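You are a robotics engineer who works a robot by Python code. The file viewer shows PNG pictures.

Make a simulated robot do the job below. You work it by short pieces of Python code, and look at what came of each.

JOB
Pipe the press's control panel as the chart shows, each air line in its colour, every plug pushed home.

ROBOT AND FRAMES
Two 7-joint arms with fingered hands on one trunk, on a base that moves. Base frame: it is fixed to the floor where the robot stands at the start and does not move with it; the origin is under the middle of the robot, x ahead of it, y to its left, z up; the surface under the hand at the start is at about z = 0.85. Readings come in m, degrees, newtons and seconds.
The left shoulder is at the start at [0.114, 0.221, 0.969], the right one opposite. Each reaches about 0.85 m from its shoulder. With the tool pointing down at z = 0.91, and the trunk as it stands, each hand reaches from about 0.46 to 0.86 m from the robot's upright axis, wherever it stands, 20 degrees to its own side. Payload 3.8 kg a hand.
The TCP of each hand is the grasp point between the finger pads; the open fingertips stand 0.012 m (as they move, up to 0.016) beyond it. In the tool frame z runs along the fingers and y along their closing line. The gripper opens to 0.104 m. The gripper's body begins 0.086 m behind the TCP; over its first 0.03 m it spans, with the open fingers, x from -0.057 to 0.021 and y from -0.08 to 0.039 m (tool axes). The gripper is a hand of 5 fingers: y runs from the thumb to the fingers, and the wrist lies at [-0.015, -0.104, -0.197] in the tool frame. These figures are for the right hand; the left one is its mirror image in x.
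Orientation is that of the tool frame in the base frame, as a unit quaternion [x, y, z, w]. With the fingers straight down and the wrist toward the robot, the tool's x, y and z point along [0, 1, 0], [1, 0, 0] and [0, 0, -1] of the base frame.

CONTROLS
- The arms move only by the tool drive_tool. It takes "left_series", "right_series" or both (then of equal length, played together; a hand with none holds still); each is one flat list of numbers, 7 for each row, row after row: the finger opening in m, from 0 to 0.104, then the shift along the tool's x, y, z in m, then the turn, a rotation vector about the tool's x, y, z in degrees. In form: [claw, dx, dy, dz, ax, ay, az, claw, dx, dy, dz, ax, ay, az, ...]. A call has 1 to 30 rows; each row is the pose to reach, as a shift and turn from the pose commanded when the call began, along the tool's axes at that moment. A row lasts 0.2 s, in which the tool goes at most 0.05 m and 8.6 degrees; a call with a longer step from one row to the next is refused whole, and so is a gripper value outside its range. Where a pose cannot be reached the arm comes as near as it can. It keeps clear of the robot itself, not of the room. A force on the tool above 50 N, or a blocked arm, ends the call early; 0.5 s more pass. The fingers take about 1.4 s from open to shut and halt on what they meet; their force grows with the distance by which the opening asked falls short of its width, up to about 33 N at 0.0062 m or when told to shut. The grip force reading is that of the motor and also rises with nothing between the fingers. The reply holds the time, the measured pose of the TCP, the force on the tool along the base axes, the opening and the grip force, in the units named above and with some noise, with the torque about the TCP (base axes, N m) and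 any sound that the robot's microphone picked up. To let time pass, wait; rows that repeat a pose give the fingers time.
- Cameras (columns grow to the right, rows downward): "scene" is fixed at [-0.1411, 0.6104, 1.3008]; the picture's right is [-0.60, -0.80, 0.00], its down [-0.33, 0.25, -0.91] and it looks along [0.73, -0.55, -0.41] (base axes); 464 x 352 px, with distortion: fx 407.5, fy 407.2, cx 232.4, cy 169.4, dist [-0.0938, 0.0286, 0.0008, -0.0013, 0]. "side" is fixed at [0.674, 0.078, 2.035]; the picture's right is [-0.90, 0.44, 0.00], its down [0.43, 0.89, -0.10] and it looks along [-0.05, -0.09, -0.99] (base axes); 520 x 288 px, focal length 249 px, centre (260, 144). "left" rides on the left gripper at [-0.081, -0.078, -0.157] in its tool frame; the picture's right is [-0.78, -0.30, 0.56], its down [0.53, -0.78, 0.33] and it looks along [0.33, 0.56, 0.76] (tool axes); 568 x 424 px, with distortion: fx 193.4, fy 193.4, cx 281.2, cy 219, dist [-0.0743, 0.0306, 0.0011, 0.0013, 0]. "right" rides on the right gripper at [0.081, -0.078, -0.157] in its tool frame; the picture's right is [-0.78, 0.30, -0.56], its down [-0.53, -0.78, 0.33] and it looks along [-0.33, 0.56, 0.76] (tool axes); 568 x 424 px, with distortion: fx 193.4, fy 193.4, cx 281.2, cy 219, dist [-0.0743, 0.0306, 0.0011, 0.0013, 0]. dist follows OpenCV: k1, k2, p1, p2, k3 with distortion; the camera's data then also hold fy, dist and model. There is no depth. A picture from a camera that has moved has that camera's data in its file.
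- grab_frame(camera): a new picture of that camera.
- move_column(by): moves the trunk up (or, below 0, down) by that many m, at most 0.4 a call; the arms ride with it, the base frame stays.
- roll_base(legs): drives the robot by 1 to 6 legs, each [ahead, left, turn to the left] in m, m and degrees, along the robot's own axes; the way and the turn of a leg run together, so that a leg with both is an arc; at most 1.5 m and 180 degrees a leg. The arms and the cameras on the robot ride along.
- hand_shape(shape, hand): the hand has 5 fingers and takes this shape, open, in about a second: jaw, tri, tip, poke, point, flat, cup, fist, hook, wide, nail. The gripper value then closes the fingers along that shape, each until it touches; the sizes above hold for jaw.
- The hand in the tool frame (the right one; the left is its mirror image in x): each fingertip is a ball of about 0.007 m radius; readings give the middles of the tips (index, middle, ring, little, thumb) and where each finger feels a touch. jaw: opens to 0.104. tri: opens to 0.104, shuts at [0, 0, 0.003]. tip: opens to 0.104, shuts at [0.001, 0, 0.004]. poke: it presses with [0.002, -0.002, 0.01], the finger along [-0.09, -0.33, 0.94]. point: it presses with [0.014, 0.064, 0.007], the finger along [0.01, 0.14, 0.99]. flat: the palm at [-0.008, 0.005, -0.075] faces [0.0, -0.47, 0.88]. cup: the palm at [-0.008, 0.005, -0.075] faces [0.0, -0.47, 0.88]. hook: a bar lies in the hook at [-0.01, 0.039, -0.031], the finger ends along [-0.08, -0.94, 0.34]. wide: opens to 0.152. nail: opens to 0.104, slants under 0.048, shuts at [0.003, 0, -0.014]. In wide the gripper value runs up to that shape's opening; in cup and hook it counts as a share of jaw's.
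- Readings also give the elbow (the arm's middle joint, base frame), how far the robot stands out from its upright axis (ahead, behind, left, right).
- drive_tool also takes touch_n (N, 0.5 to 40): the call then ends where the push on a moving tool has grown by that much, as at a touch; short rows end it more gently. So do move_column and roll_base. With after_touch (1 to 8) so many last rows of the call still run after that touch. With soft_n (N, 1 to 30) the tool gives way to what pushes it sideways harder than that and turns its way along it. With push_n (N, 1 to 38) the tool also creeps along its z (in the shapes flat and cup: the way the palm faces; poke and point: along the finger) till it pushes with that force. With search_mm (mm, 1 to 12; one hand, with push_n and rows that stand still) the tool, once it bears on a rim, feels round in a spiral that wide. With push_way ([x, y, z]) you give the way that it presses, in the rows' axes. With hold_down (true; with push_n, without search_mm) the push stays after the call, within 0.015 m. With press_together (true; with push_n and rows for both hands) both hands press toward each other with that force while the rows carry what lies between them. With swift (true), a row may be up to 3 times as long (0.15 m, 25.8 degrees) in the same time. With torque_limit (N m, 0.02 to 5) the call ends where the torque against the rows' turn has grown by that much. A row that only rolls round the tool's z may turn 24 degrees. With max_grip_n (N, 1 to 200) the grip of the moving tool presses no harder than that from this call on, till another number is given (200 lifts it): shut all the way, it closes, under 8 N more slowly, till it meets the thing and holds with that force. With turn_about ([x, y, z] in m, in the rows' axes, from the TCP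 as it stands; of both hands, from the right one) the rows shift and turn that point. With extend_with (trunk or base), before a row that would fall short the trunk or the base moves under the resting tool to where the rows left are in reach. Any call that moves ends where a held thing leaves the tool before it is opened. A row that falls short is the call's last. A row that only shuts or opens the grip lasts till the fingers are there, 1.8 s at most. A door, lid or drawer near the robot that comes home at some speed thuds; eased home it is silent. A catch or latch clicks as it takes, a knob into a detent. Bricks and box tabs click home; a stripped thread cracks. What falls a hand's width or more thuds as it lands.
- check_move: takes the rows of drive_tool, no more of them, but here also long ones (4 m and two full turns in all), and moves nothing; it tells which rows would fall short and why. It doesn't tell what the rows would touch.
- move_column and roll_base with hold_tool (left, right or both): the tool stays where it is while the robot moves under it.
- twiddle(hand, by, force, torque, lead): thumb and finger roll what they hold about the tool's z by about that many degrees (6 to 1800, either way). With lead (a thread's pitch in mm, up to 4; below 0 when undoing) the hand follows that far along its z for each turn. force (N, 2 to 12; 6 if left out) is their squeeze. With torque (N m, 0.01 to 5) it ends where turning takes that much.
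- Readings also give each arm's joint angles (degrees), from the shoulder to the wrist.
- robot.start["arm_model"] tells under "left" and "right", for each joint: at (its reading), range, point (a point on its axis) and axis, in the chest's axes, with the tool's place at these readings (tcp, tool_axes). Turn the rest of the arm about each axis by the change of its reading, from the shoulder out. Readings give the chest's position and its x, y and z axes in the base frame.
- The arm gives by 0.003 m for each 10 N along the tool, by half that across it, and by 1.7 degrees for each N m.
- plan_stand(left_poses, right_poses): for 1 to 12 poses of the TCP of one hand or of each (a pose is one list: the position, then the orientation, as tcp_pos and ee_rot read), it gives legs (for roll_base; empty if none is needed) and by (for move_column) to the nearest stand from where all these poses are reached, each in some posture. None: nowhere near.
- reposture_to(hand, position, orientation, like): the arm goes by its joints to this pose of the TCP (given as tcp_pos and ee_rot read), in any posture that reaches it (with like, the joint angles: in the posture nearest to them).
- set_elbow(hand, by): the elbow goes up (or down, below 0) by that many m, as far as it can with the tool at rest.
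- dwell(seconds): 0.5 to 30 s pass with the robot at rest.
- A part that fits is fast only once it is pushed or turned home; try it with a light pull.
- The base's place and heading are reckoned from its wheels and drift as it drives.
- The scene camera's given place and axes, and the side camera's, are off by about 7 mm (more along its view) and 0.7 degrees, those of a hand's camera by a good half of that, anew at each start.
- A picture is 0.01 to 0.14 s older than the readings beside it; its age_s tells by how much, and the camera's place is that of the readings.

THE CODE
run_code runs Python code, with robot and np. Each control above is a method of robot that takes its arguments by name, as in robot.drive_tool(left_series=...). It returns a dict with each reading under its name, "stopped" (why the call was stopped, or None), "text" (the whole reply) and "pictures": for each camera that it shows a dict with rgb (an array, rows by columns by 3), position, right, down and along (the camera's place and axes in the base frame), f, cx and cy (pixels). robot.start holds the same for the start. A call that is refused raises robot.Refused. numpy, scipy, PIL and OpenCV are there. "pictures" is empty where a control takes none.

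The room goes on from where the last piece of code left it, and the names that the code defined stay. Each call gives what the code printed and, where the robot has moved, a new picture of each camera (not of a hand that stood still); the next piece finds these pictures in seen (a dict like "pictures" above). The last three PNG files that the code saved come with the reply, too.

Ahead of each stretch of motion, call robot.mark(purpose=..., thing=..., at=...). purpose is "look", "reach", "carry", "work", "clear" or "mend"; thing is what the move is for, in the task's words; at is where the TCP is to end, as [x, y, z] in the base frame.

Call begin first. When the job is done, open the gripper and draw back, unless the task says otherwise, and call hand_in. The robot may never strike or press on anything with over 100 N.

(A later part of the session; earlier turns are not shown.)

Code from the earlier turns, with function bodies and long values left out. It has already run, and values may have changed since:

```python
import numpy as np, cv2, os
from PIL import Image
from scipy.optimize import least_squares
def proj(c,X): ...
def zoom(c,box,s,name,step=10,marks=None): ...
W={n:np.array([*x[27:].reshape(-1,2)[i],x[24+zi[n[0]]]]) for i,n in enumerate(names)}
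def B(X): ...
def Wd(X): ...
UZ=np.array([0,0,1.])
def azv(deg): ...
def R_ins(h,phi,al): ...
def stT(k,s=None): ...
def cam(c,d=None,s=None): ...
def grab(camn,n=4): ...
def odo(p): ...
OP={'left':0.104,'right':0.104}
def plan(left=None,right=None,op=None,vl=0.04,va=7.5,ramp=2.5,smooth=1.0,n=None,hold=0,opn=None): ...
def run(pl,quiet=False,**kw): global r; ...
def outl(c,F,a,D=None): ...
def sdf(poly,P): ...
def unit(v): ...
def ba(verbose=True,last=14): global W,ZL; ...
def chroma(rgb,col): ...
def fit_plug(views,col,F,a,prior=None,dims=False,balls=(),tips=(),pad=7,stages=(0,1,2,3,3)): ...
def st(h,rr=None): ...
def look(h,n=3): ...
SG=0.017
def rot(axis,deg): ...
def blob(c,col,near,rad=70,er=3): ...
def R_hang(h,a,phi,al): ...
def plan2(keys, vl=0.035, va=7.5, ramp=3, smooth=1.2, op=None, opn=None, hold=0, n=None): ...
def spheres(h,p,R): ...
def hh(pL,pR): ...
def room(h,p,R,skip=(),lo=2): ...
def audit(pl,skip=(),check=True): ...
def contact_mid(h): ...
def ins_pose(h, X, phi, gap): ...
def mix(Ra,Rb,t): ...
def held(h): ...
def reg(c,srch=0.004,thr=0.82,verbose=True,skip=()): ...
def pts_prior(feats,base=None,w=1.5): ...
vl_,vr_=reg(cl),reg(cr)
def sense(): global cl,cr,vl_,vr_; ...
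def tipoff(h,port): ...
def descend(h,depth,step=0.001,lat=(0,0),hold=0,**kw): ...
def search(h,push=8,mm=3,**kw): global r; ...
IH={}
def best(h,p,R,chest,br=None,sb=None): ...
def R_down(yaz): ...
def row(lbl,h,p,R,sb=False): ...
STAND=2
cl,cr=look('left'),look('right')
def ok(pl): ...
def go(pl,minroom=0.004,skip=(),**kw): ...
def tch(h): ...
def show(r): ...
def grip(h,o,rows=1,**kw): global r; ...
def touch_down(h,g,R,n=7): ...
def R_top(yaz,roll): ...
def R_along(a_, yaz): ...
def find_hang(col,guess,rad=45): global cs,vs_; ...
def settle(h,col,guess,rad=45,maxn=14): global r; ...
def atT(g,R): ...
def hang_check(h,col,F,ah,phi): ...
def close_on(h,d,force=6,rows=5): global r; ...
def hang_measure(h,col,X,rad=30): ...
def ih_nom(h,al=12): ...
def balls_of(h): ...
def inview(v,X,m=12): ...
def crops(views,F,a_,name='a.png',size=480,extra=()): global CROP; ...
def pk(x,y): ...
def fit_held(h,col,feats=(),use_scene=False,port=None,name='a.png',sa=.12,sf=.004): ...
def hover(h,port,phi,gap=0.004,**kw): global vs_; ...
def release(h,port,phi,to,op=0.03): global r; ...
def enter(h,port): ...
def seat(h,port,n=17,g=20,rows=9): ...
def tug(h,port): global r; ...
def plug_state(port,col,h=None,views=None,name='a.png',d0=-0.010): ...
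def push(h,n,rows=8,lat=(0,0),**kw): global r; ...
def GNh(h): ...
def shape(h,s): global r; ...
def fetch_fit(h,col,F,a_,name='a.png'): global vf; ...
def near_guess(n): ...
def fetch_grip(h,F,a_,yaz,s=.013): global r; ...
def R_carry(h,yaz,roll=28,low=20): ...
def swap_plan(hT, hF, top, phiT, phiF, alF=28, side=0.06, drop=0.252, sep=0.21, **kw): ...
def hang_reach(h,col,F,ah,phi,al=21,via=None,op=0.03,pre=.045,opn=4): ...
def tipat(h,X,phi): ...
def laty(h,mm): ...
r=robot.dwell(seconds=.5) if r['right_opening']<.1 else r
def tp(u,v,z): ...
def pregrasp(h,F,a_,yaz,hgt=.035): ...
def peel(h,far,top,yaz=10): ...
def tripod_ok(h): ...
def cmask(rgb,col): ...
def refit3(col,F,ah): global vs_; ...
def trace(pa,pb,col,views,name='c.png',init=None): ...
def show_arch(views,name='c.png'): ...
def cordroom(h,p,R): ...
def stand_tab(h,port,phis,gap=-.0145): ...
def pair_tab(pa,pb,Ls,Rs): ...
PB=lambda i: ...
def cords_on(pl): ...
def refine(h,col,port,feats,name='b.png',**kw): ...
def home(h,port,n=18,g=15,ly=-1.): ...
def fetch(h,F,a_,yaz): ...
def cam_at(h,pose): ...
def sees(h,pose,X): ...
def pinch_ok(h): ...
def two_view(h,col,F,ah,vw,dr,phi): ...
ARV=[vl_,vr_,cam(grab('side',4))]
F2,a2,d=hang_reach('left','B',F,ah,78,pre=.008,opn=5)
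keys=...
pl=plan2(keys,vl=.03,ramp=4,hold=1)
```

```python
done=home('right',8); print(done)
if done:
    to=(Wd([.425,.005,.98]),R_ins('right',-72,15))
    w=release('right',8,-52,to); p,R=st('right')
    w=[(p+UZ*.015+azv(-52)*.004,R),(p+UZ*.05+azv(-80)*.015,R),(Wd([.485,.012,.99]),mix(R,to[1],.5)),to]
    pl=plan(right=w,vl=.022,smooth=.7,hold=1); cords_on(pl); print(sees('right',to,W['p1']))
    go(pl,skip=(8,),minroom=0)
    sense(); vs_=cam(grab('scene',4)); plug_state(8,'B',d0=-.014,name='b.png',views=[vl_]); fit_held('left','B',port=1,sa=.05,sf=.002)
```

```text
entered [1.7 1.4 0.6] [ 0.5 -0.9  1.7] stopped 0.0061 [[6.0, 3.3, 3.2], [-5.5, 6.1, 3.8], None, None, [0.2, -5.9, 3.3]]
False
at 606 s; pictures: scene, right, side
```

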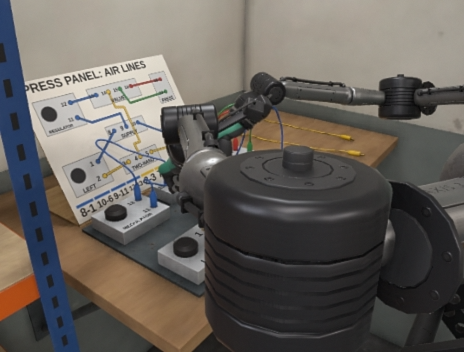

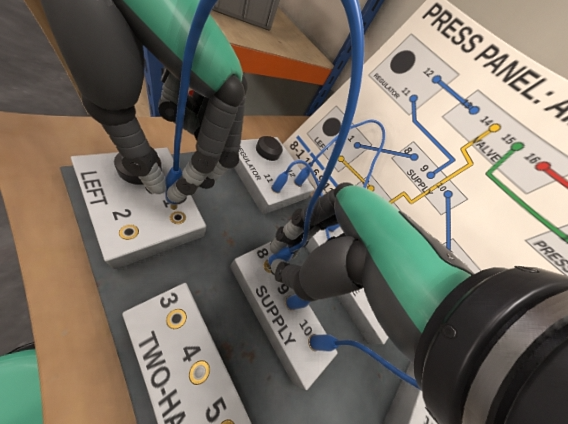

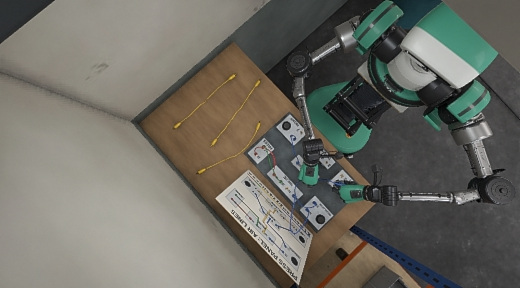

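```python
sense(); vs_=cam(grab('scene',4)); fit_held('right','B',port=8,sa=.03,sf=.002)
```

```text
left reg [2, 3, 4, 5, 7] [-0.2 -2.4 -0. ] [-0.01 -0.02 -0.04] rms 0.07
right reg [1, 2, 3, 4] [-0.4  0.6  0.7] [ 0.03 -0.02 -0.01] rms 0.1
right grip pt [-1.  -0.1  4.1] dir in tool [-0.2   -0.059  0.978] world [ 0.001  0.004 -1.   ] tip-port [ 0.3  0.7 -0.9] []
at 606 s; pictures: a.png
```

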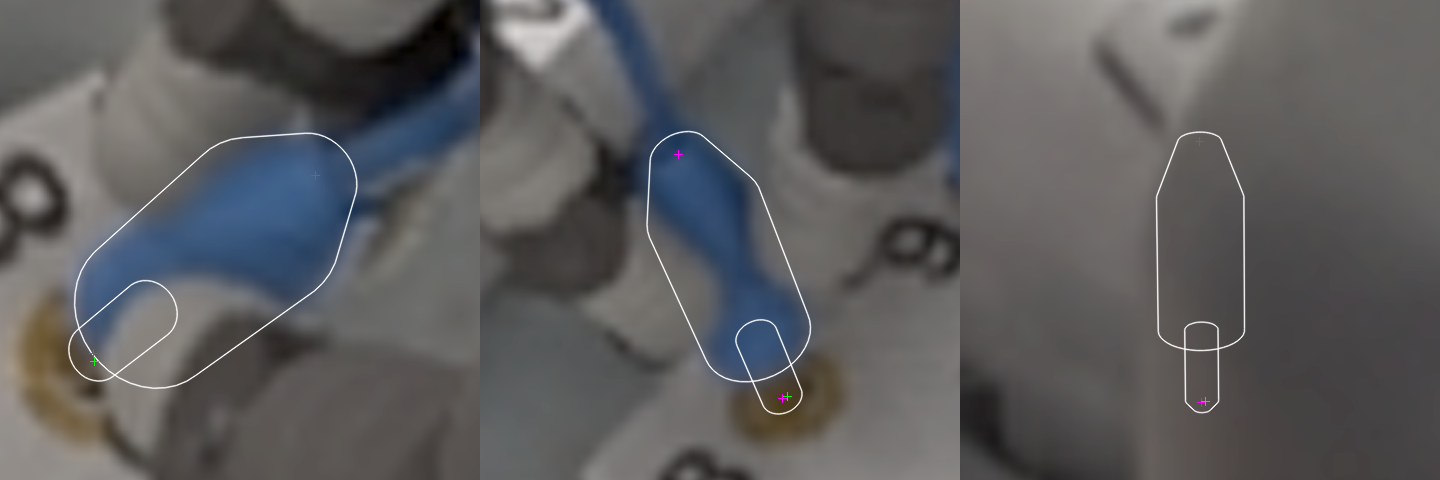

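```python
def enter(h,port,extra=(0,0),lift=0.):
    o=tipoff(h,port); p,R=st(h); d=-Wd([o[0]-extra[0],o[1]-extra[1],0])*1e-3; dep=(o[2]+9.5)*1e-3
    ps=[(p+d+UZ*lift,R),(p+d+UZ*(lift-.0005),R)]+[(p+d-UZ*z,R) for z in np.arange(.0015-lift,dep,.0013)]
    run(({h:ps},{h:[OP[h]]*len(ps)}),quiet=True,touch_n=6); o=tipoff(h,port); print('entered',o.round(1),B(r[h+'_force']).round(1),'stopped' if r['stopped'] else '',r[h+'_opening'],tch(h)); return o[2]<-3.5
def home(h,port,n=18,g=15,ly=-1.,**kw):
    if not enter(h,port,**kw): return False
    push(h,n,8,lat=laty(h,ly),max_grip_n=g); print('depth',tipoff(h,port).round(1))
    if 'snap' not in r['text']: return False
    return tug(h,port)
done=home('right',8,extra=(-.5,-.3),lift=.0008); print(done)
if done:
    to=(Wd([.425,.005,.98]),R_ins('right',-72,15))
    w=release('right',8,-52,to); p,R=st('right')
    w=[(p+UZ*.015+azv(-52)*.004,R),(p+UZ*.05+azv(-80)*.015,R),(Wd([.485,.012,.99]),mix(R,to[1],.5)),to]
    pl=plan(right=w,vl=.022,smooth=.7,hold=1); cords_on(pl); print(sees('right',to,W['p1']))
    go(pl,skip=(8,),minroom=0)
    sense(); vs_=cam(grab('scene',4)); plug_state(8,'B',d0=-.014,name='b.png',views=[vl_]); fit_held('left','B',port=1,sa=.05,sf=.002)
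```

```text
entered [ 0.1 -1.1 -2.8] [ 0.7 -0.7  1.1] stopped 0.0056 [[4.9, 3.5, 3.4], [-4.6, 6.0, 3.5], None, None, [-0.5, -5.3, 3.7]]
False
at 608 s; pictures: scene, side
```

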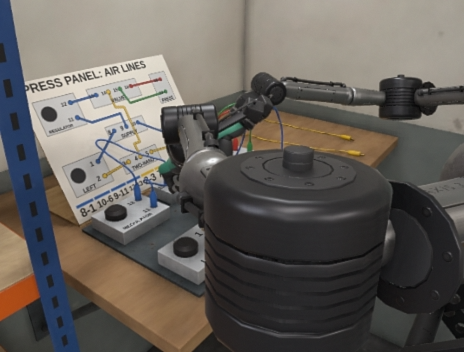

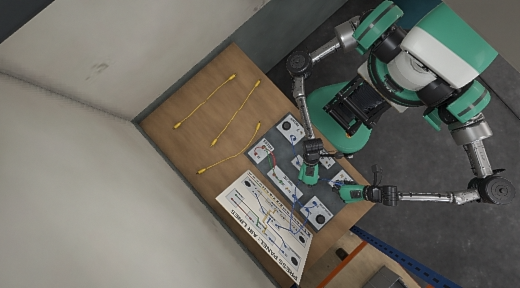

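```python
print(r['stopped']); print([l for l in r['text'].split('\n') if l.startswith(('right_force','right_torque','left_force'))])
sense(); vs_=cam(grab('scene',4)); fit_held('right','B',port=8,sa=.03,sf=.002); zoom(cl,(190,0,400,230),4,'b.png',step=0)
```

```text
stopped in row 8 (right hand): the force on the tool changed by as much as was asked; the commanded pose now lies on the row's line, as far along as the tool got
['left_force: [0.8, 0.4, 0.5]', 'right_force: [0.9, -0.5, 1.1]']
left reg [2, 3, 4, 5, 7] [-0.2 -2.4  0. ] [-0.   -0.02 -0.05] rms 0.06
right reg [1, 2, 3, 4] [-1.8 -0.3  0.8] [ 0.02 -0.03 -0.03] rms 0.09
right grip pt [-0.7  0.3  3.8] dir in tool [-0.197 -0.055  0.979] world [ 0.002  0.009 -1.   ] tip-port [-0.3  0.2 -0.8] []
at 608 s; pictures: a.png, b.png
```

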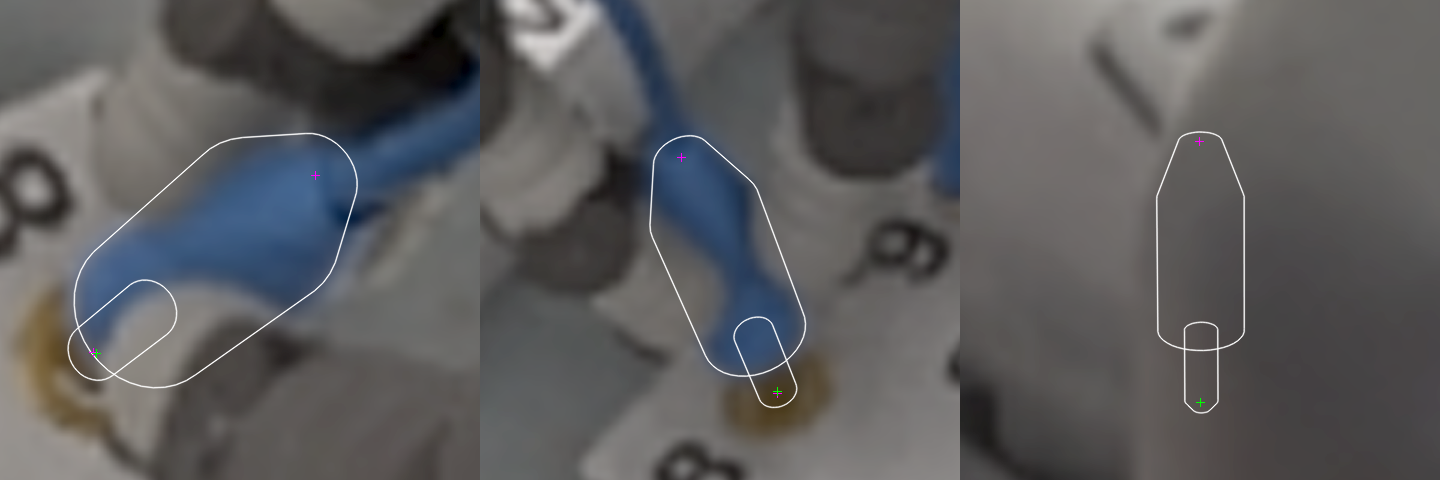

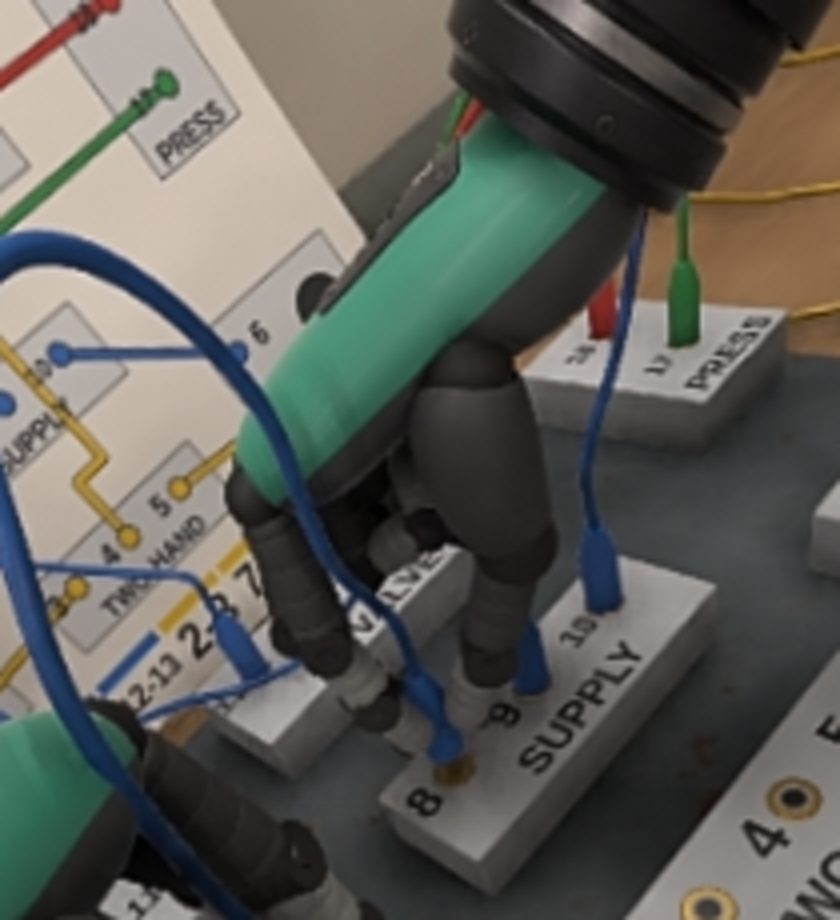

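```python
p,R=st('right'); dd=azv(-40)*.001
run(({'right':[(p+dd*.6+UZ*.0004,R),(p+dd,R)]},{'right':[0.,0.]}),quiet=True,max_grip_n=15)
p,R=st('right')
r=robot.drive_tool(right_series=[0,0,0,0,0,0,0]*6,push_n=18,search_mm=2.5,push_way=[float(x) for x in R.T@(-UZ)],max_grip_n=15); show(r); print(tipoff('right',8).round(1))
```

```text
t 614.4 STOPPED stopped in row 6 (right hand): it sank and bears again, or is held from two sides; the com
left: B[0.4535 0.1423 0.9446] F[-0.1  0.3 -0.6] op 0.0038 ff 6.1 q[107, 67, -104, 112, 94, -43, 20] elb[0.14 0.46 1.17] touch [[-6.1, 1.4, 2.4], [6.3, 4.5, 3.9], None, None, [1.5, -6.4, 3.0]]
right: B[0.521  0.0473 0.9143] F[-3.4 -1.5  4.2] op 0.0028 ff 14.6 q[76, 22, -71, 85, 64, -56, 24] elb[ 0.27 -0.33  1.06] touch [[5.9, 3.4, 6.6], [-6.3, 7.1, 5.9], None, None, [1.2, -1.6, 2.1]]
EXTRA ['the right tool went since the first touch: [0.002, -0.0016, -0.0077]']
[ 0.9 -4.2 -7.1]
at 614 s; pictures: scene, right, side
```

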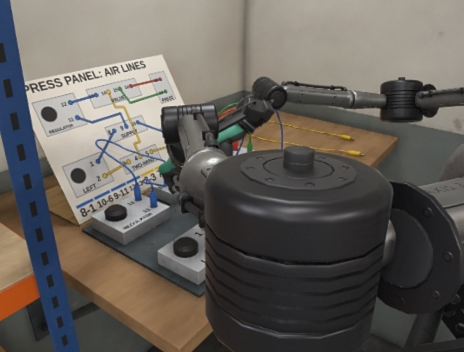

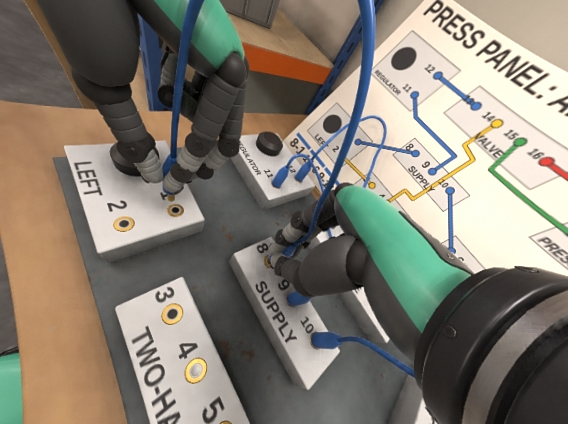

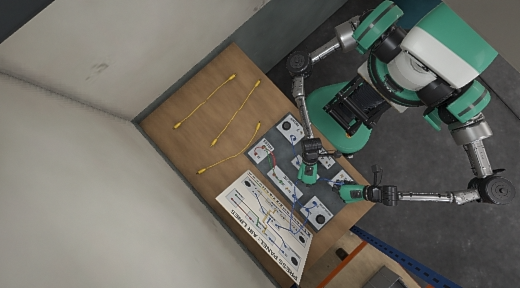

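```python
sense(); vs_=cam(grab('scene',4)); print(np.array(r['right_fingertips'])[[0,1,4]]*1e3)
crops([vr_,vl_],W['p8']+UZ*.0075,-UZ,'a.png',size=640,extra=[W['p8']]); zoom(cl,(230,100,360,220),7,'b.png')
```

```text
left reg [2, 3, 4, 5, 7] [-0.4 -0.6 -0.7] [-0.04 -0.03 -0.03] rms 0.09
right reg [1, 2, 3, 4] [-1.8 -0.6 -0.8] [-0.02  0.01  0.03] rms 0.08
[[  9.2   3.2   3.3]
 [-10.    8.9   4.5]
 [  2.7  -6.7   2.5]]
at 614 s; pictures: a.png, b.png
```

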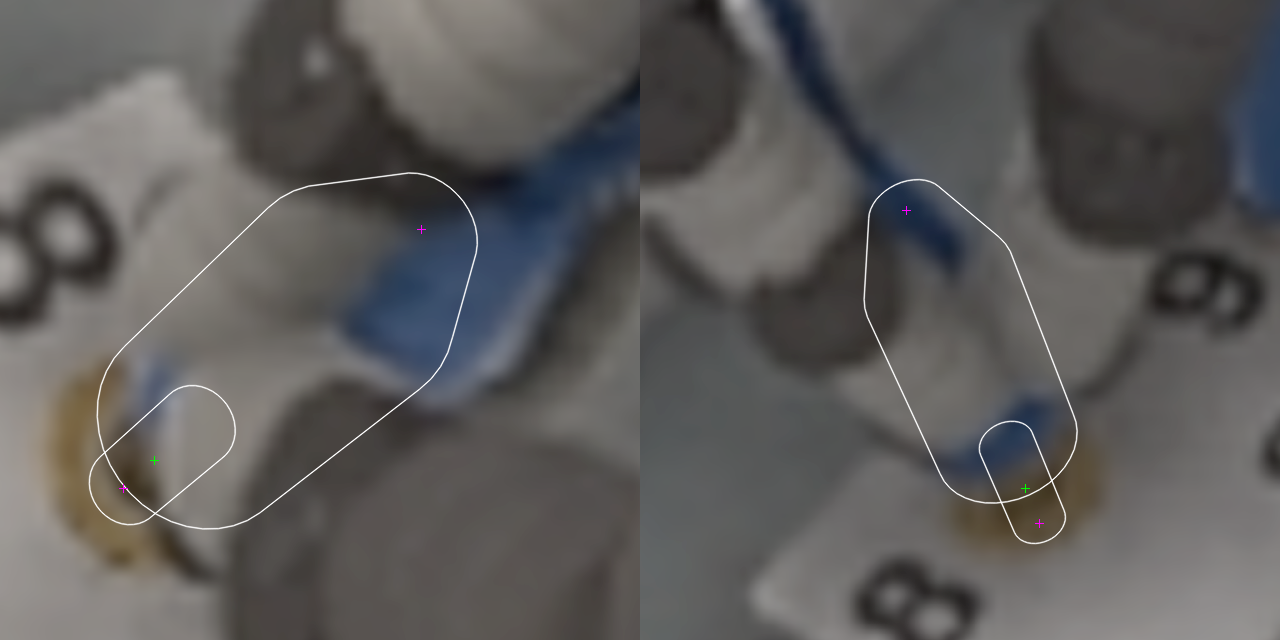

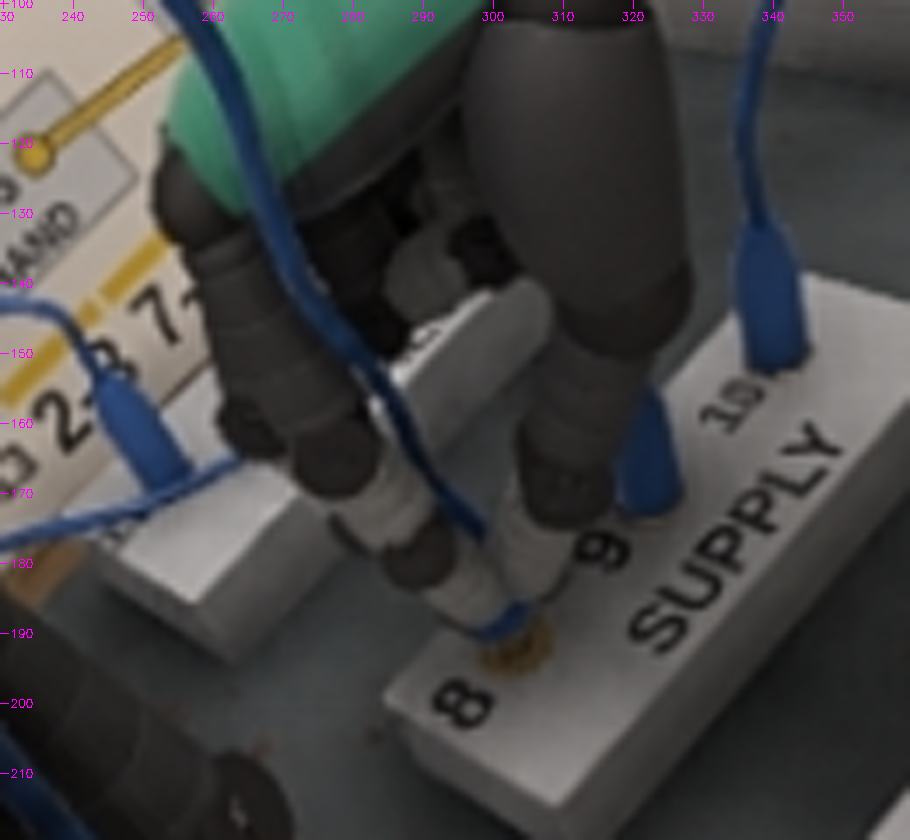

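```python
fs=[(pk(x,y)[0],s,pk(x,y)[1]) for s,x,y in [(-.034,515,208),(-.034,893,192)]]
e1=pk(1005,468); e2=pk(138,392)
P0=W['p8']
def un(x):
    a_=unit(-UZ+Wd([x[0],x[1],0])); return P0+Wd([x[3],x[4],0])*1e-3-a_*x[2]*1e-3,a_
def res(x):
    F,a_=un(x); o=[proj(c,F+a_*s)[0]-uv for c,s,uv in fs]
    o+= [sdf(outl(e[0],F,a_)[0],e[1][None])*2 for e in (e1,e2)]; o.append(x[3:]/1.); return np.concatenate(o)
s=least_squares(res,[0,0,8,0,0.],diff_step=None,x_scale=[.05,.05,1,1,1],jac=lambda x:np.array([(res(x+d)-res(x-d))/(2*d.sum()) for d in np.diag([.003,.003,.1,.1,.1])]).T)
F,a_=un(s.x); print(s.x.round(2),res(s.x).round(1)); p,R=st('right'); print('in tool',(R.T@(F-a_*SG-p)*1e3).round(1),(R.T@a_).round(2))
crops([vr_,vl_],F,a_,'a.png',size=640,extra=[W['p8']]); print(r['text'][:1500])
```

```text
[-0.08  0.02  9.62  0.62 -0.48] [-0.7  0.3 -1.  -1.7 -0.4 -0.4  0.6 -0.5]
in tool [0.2 2.6 0.2] [-0.13 -0.12  0.98]
t: 614.4
left_tcp_pos: [0.3949, 0.2719, 0.9439]
left_ee_rot: [0.763, 0.633, -0.097, 0.093]
left_force: [-0.2, 0.2, -0.6]
left_mean force: [-0.05, -0.07, 0.1]
left_wrist_torque: [-0.03, 0.0, 0.02]
left_opening: 0.0038
left_finger_force: 6.1
left_shape: tri
left_fingertips: [[-0.0087, 0.0018, 0.0044], [0.0083, 0.0093, 0.0044], [0.0257, -0.0041, -0.0653], [0.0371, -0.0064, -0.0704], [-0.0003, -0.0135, 0.0029]]
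left_touch: [[-0.0061, 0.0014, 0.0024], [0.0063, 0.0045, 0.0039], -, -, [0.0015, -0.0064, 0.003]]
left_joint angles: [106.6, 66.7, -103.7, 111.6, 93.7, -43.0, 20.2]
left_elbow: [-0.0049, 0.4788, 1.1657]
right_tcp_pos: [0.4882, 0.2027, 0.9136]
right_ee_rot: [0.295, 0.95, 0.066, -0.083]
right_force: [-2.8, -2.4, 4.2]
right_mean force: [0.58, -0.72, 6.55]
right_wrist_torque: [-0.04, 0.03, 0.03]
right_opening: 0.0028
right_finger_force: 14.6
right_shape: tri
right_fingertips: [[0.0092, 0.0032, 0.0033], [-0.01, 0.0089, 0.0045], [-0.0259, -0.0038, -0.0658], [-0.037, -0.0064, -0.0713], [0.0027, -0.0067, 0.0025]]
right_touch: [[0.0059, 0.0034, 0.0066], [-0.0063, 0.0071, 0.0059], -, -, [0.0012, -0.0016, 0.0021]]
right_joint angles: [76.4, 22.4, -70.6, 84.6, 64.0, -55.9, 24.3]
right_elbow: [0.3511, -0.2331, 1.0559]
right joints allow a turn about the tool's z of: [120.0, -70.0]
the right tool went since the first touch: [0.002, -0.0016, -0.0077]
trunk travel left (down, up): [-0.229, 0.228]
robot x, y, heading: [-0.0382, -0.0353, 17.7]
stands out: [0.636, 0.36, 0.549, 0.382]
chest p
at 614 s; pictures: a.png
```

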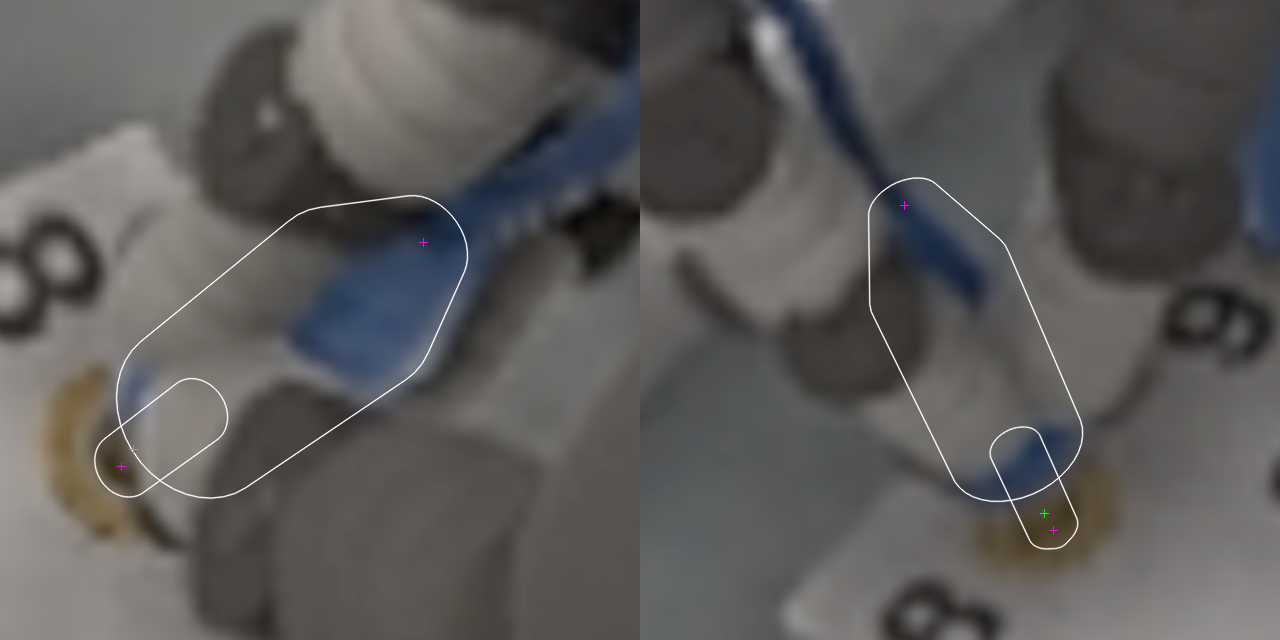

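```python
p,R=st('right'); IH['right']=(R.T@(F-p),R.T@a_)
dd=Wd([-.0025,.0008,0]); run(({'right':[(p+dd*.5,R),(p+dd,R),(p+dd,R)]},{'right':[0.]*3}),quiet=True,max_grip_n=14); show(r)
push('right',17,8,max_grip_n=14); print('depth',tipoff('right',8).round(1)); print(np.array(r['right_fingertips'])[[0,1,4]]*1e3)
```

```text
t 615.1 
left: B[0.4545 0.1426 0.9435] F[-0.5  0.5 -0.3] op 0.0038 ff 6.3 q[107, 67, -104, 112, 94, -43, 20] elb[0.14 0.46 1.17] touch [[-5.1, 1.1, 1.7], [5.7, 5.0, 4.5], None, None, [1.6, -6.4, 3.5]]
right: B[0.5217 0.0495 0.9126] F[ 0.3 -1.3  4.5] op 0.0028 ff 14.0 q[76, 22, -71, 85, 64, -56, 25] elb[ 0.27 -0.33  1.06] touch [[6.3, 3.5, 7.1], [-6.0, 6.9, 6.0], None, None, [1.2, -2.2, 2.4]]
t 616.9 
left: B[0.4541 0.1425 0.9452] F[-0.8 -0.1  0.2] op 0.0032 ff 6.4 q[106, 67, -104, 112, 94, -43, 20] elb[0.14 0.46 1.17] touch [[-6.2, 2.1, 1.3], [6.2, 4.5, 3.2], None, None, [-0.1, -7.3, 2.9]]
right: B[0.5224 0.051  0.9116] F[ 0.1 -4.1 16.8] op 0.0031 ff 13.8 q[76, 22, -71, 85, 63, -55, 25] elb[ 0.27 -0.33  1.06] touch [[6.0, 3.1, 4.9], [-6.0, 6.1, 6.7], None, None, [2.2, -2.1, 2.7]]
depth [ 1.   1.4 -5.9]
[[  9.2   3.2   3.3]
 [-10.    8.9   4.5]
 [  2.7  -6.7   2.5]]
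at 617 s; pictures: scene, side
```

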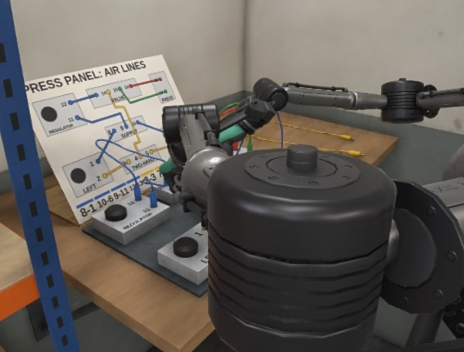

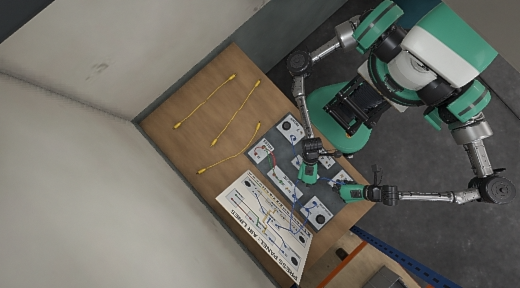

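```python
sense(); cl8=grab('left',10); cr8=grab('right',10); vl_['rgb']=cl8['rgb']; vr_['rgb']=cr8['rgb']
p,R=st('right'); print(B(p-W['p8'])*1e3, B(R.T).round(2))
def ring(v,P0,rad=.008): return proj(v,P0+np.array([[np.cos(t),np.sin(t),0] for t in np.linspace(0,6.28,16)])*rad)
ims=[]
for v in (vr_,vl_):
    c=proj(v,W['p8']+UZ*.012)[0]; hf=24 if v is vr_ else 17
    im=zoom(v,(c[0]-hf,c[1]-hf,c[0]+hf,c[1]+hf),int(720/(2*hf)),None,marks=np.r_[ring(v,W['p8']),proj(v,W['p8'])]); ims.append(cv2.resize(np.clip(255*(im/255.)**.65,0,255).astype(np.uint8),(720,720)))
Image.fromarray(np.hstack(ims)).save('a.png')
print(sees('right',st('right'),W['p8']),sees('left',st('left'),W['p8']))
```

```text
left reg [2, 3, 4, 5, 7] [ 0.7 -1.5  0.7] [-0.01 -0.04 -0.09] rms 0.11
right reg [1, 2, 3, 4] [-2.6  0.3 -0.7] [-0.02  0.    0.03] rms 0.06
[ 0.7598 -1.9076 25.6195] [[-0.61  0.76  0.19]
 [ 0.79  0.61  0.09]
 [-0.05  0.21 -0.98]]
(array([271., 262.]), 'el 61 az -170 dist 0.21') (array([302., 192.]), 'el 50 az 149 dist 0.28')
at 617 s; pictures: a.png
```

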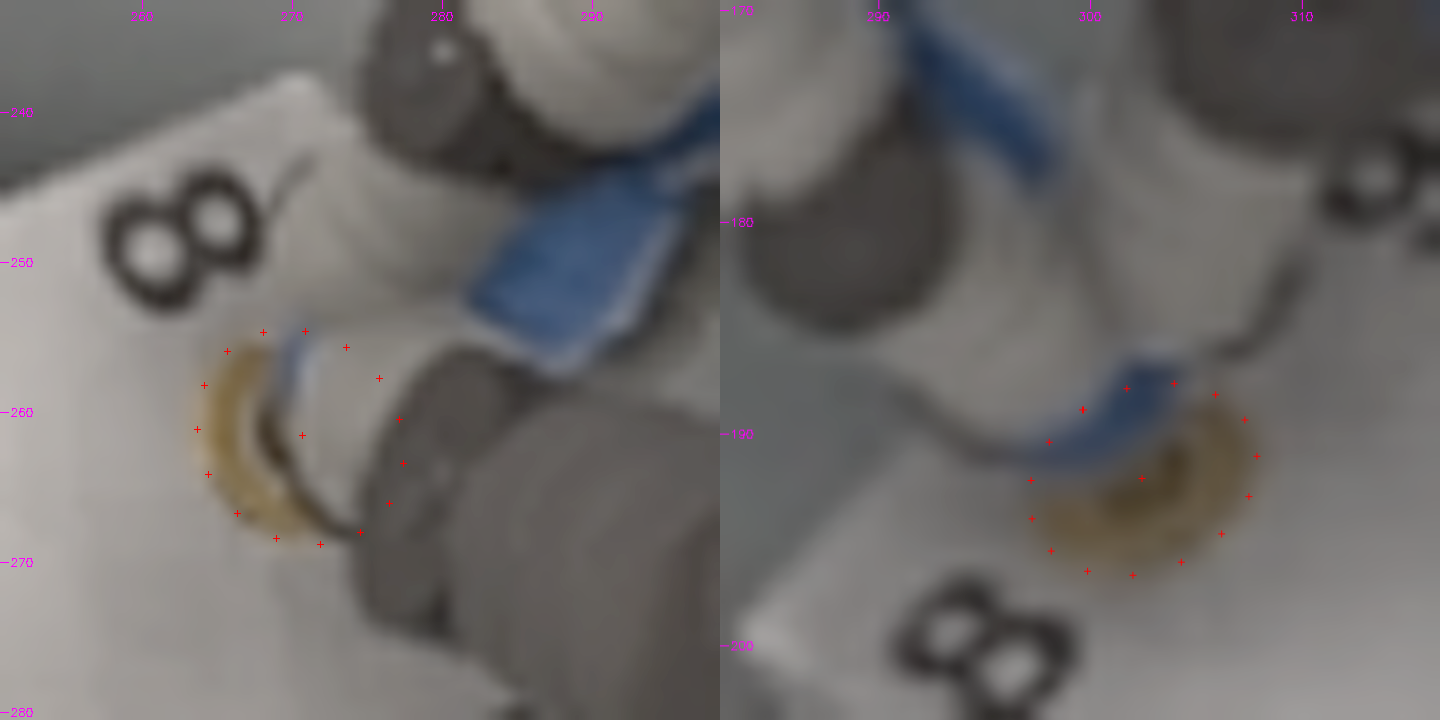

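```python
p,R=st('right'); robot.mark(purpose='mend',thing='leaning plug in port 8',at=odo(p+Wd([-.004,0,0])))
dd=Wd([-.0038,-.0008,0]); upz=UZ*.0043
run(({'right':[(p+upz*.5,R),(p+upz,R),(p+upz+dd*.35,R),(p+upz+dd*.7,R),(p+upz+dd,R),(p+upz+dd,R),(p+upz+dd,R)]},{'right':[0.]*7}),quiet=True,max_grip_n=12); show(r)
sense(); p,R=st('right'); print(B(p-W['p8'])*1e3,np.array(r['right_fingertips'])[[0,1,4]]*1e3)
crops([vr_,vl_],W['p8']+UZ*.009,-UZ,'a.png',size=640,extra=[W['p8']])
```

```text
t 618.4 
left: B[0.4533 0.1425 0.9441] F[-0.7 -0.1 -0.7] op 0.0032 ff 6.4 q[107, 67, -104, 112, 94, -43, 20] elb[0.14 0.46 1.17] touch [[-5.7, 2.0, 0.9], [5.9, 4.8, 4.5], None, None, [-0.2, -8.1, 2.8]]
right: B[0.52   0.0504 0.9107] F[5.7 0.  8.3] op 0.003 ff 12.1 q[76, 23, -70, 86, 62, -56, 25] elb[ 0.26 -0.33  1.05] touch [[6.0, 6.0, 6.6], [-7.1, 7.5, 6.9], None, None, [0.9, -1.6, 1.9]]
left reg [2, 3, 4, 5, 7] [-0.9 -0.4  0.6] [-0.03 -0.02 -0.07] rms 0.1
right reg [1, 2, 3, 4] [-1.8 -0.9  0.8] [-0.01 -0.    0.01] rms 0.07
[-0.9591 -2.648  25.4299] [[ 8.1  4.2  3.8]
 [-9.8 10.   5.1]
 [ 2.2 -6.6  1.2]]
at 618 s; pictures: scene, side, a.png
```

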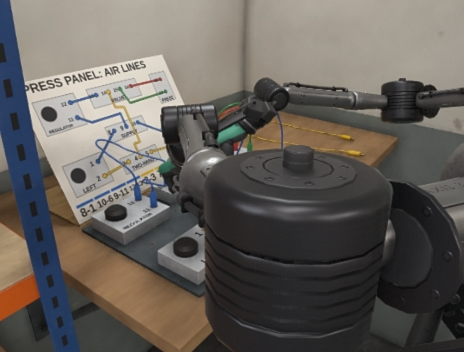

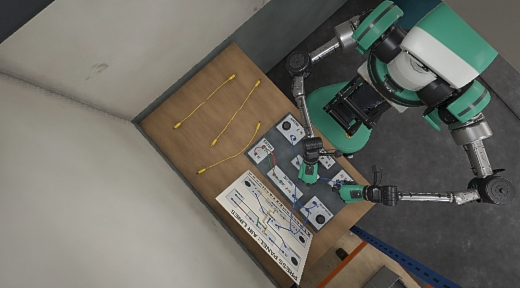

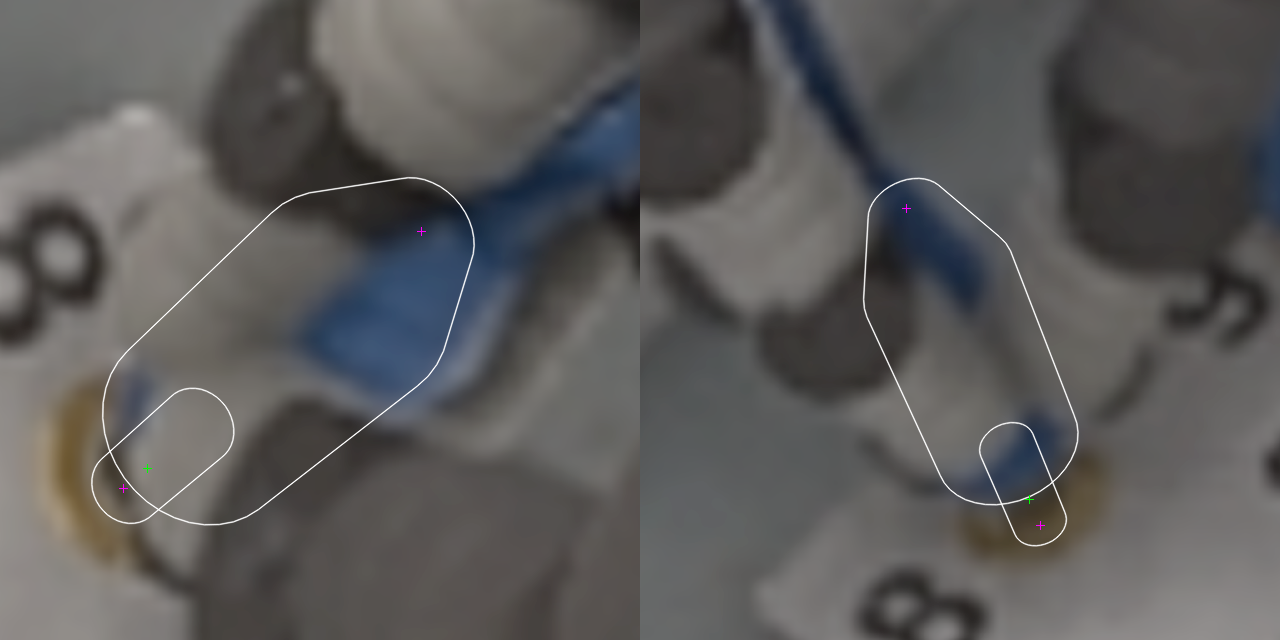

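```python
f=B(r['right_mean force']); tq=B(r['right_wrist_torque']); print(f,tq)
print('line of action: closest point',np.cross(f,tq)/(f@f)*1e3,'dir',unit(f))
for z in (-.005,-.015,-.025,-.03):
    X=np.cross(f,tq)/(f@f); X=X+f*(z-X[2])/f[2]; print(z,(X*1e3).round(1))
zoom(cl,(230,90,370,220),7,'b.png',step=0); zoom(cr,(220,150,400,380),4,'a.png',step=0)
```

```text
[ 4.8711 -0.6355  8.72  ] [-0.0034 -0.1456  0.02  ]
line of action: closest point [12.5447 -1.2676 -7.1   ] dir [ 0.4867 -0.0635  0.8713]
-0.005 [13.7 -1.4 -5. ]
-0.015 [  8.1  -0.7 -15. ]
-0.025 [  2.5   0.  -25. ]
-0.03 [ -0.2   0.4 -30. ]
at 618 s; pictures: b.png, a.png
```

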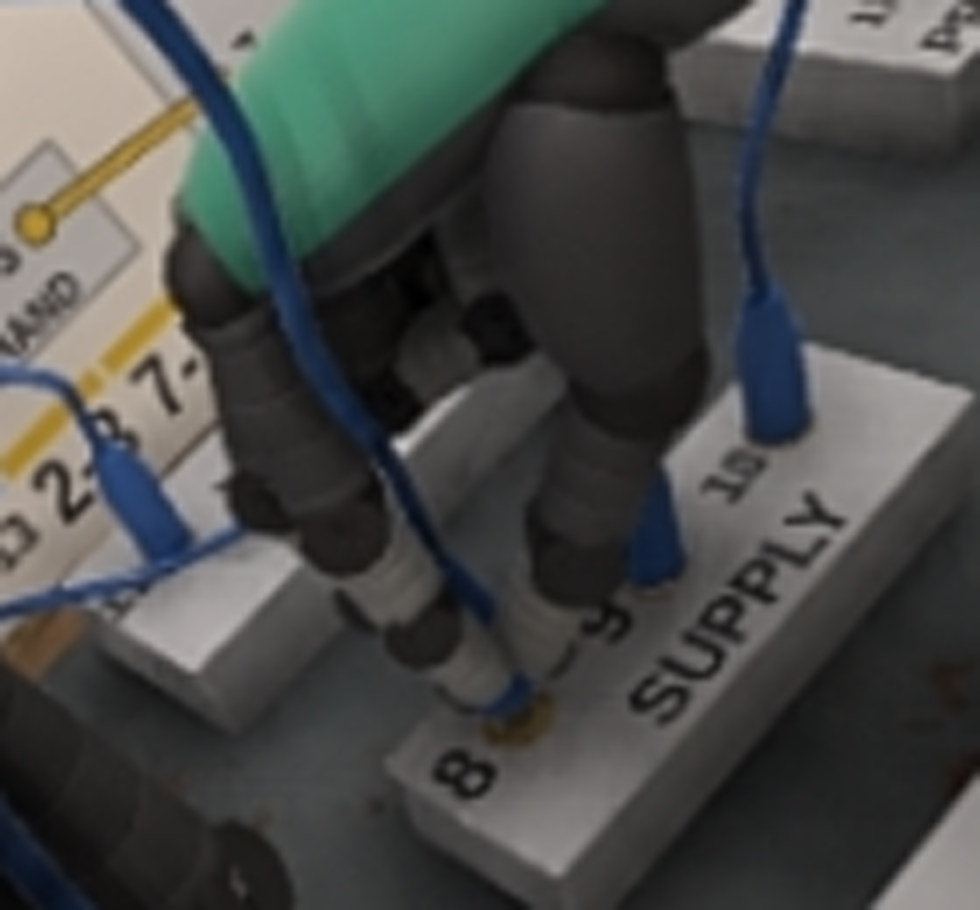

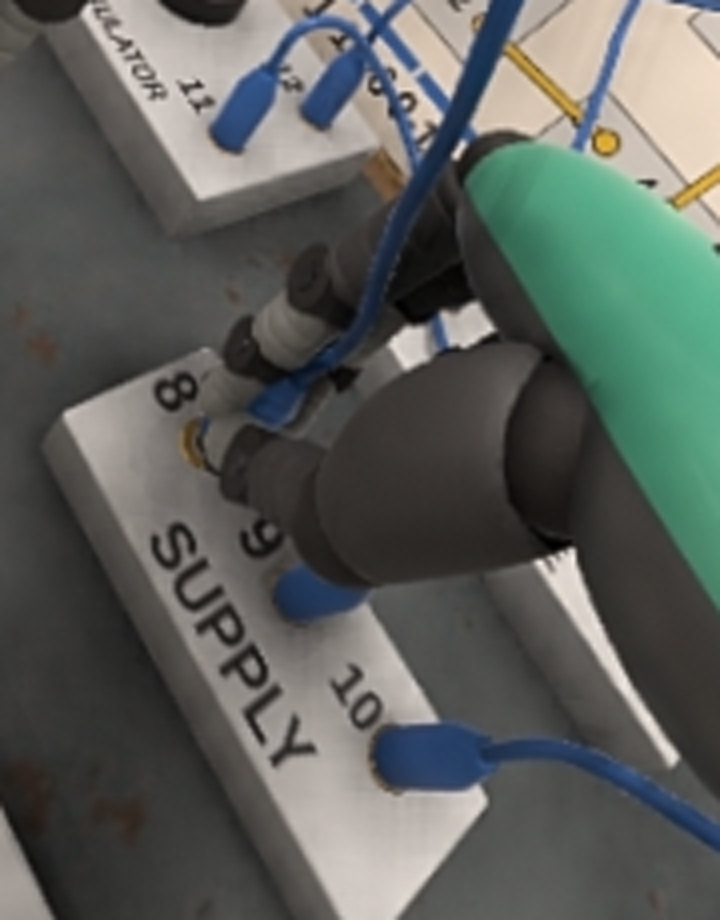

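```python
def touch_centre(h):
    T=np.array([r[h+'_touch'][i] for i in (0,1,4)]); c=least_squares(lambda c:np.linalg.norm(T[:,:2]-c,axis=1)-.0066,T[:,:2].mean(0),x_scale=1e-3).x; return np.r_[c,T[:,2].mean()]
p,R=st('right'); G=p+R@touch_centre('right'); print(touch_centre('right')*1e3,B(G-P0)*1e3)
crops([vr_,vl_],W['p8']+UZ*.009,-UZ,'a.png',size=640)
fs=[(pk(x,y)[0],s,pk(x,y)[1]) for s,x,y in [(-.034,478,228),(-.034,896,203)]]; e1=pk(1018,487); e2=pk(122,405)
def res(x):
    F,a_=un(x); o=[proj(c,F+a_*s)[0]-uv for c,s,uv in fs]
    o+= [sdf(outl(e[0],F,a_)[0],e[1][None])*2 for e in (e1,e2)]; o.append(x[3:]/.6); q=G-F; o.append((q-a_*(q@a_))/.0012); return np.concatenate(o)
s=least_squares(res,[-.08,0,10,0,0.],x_scale=[.05,.05,1,1,1],jac=lambda x:np.array([(res(x+d)-res(x-d))/(2*d.sum()) for d in np.diag([.003,.003,.1,.1,.1])]).T)
F,a_=un(s.x); print(s.x.round(3),res(s.x).round(1)); print('in tool',(R.T@(F-a_*SG-p)*1e3).round(1),(R.T@a_).round(2))
crops([vr_,vl_],F,a_,'a.png',size=640,extra=[W['p8']])
```

```text
[-0.7318  4.936   5.1333] [ 3.1365  0.8451 20.7101]
[-0.087  0.026  8.619  0.373  0.   ] [-0.2 -0.2 -0.9 -1.  -0.4 -0.5  0.6  0.   0.4  1.3 -0. ]
in tool [-0.6  4.   0.2] [-0.12 -0.14  0.98]
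at 618 s; pictures: a.png
```

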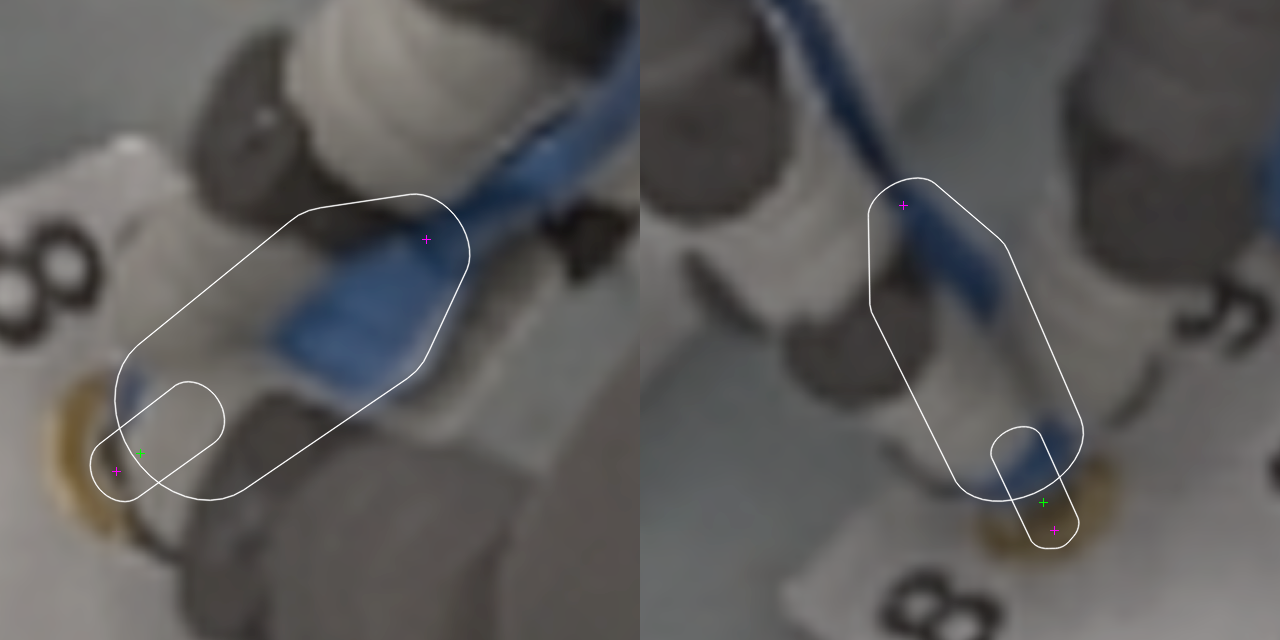

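```python
IH['right']=(R.T@(F-p),R.T@a_)
ax=np.cross(a_,-UZ); ang=np.degrees(np.arcsin(np.linalg.norm(ax)))*1.1; ax=unit(ax); piv=P0-UZ*.003
fl=np.array(r['right_mean force']); Rz,_=stT(STAND); fl=Rz@fl*[1,1,0]; un_=fl/1700
ps=[]
for t in (.2,.45,.7,.9,1,1,1,1):
    M=rot(ax,ang*t); ps.append((piv+M@(p-piv)+un_*t,M@R))
print(ang,B(ps[-1][0]-p)*1e3)
run(({'right':ps},{'right':[0.]*len(ps)}),quiet=True); show(r); print(B(r['right_mean force']),B(r['right_wrist_torque']),tipoff('right',8).round(1))
sense(); print(tipoff('right',8).round(1)); crops([vr_,vl_],W['p8']+UZ*.006,-UZ,'a.png',size=640,extra=[W['p8']])
```

```text
5.7004015108673425 [ 0.1569  0.4211 -0.1577]
t 620.1 
left: B[0.4537 0.1422 0.9441] F[0.8 0.6 0.1] op 0.0053 ff 6.3 q[106, 67, -104, 112, 94, -43, 20] elb[0.14 0.46 1.17] touch [[-6.0, 1.9, 2.5], [6.6, 5.7, 4.0], None, None, [0.3, -5.8, 2.9]]
right: B[0.5164 0.051  0.9118] F[ 1.9 -0.2  8.1] op 0.0029 ff 11.9 q[75, 24, -72, 90, 56, -54, 28] elb[ 0.26 -0.33  1.05] touch [[6.4, 7.0, 8.1], [-6.2, 7.9, 8.4], None, None, [1.2, -1.5, 3.0]]
[2.0572 0.2503 8.06  ] [ 0.0013 -0.0632  0.03  ] [-1.2  0.6 -5.4]
left reg [2, 3, 4, 5, 7] [-0.9 -0.4  0.8] [-0.03 -0.02 -0.07] rms 0.1
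right reg [1, 2, 3, 4] [-1.5  0.7 -0.3] [ 0.02 -0.02 -0.01] rms 0.07
[ 0.4  0.2 -6.9]
at 620 s; pictures: scene, right, side, a.png
```

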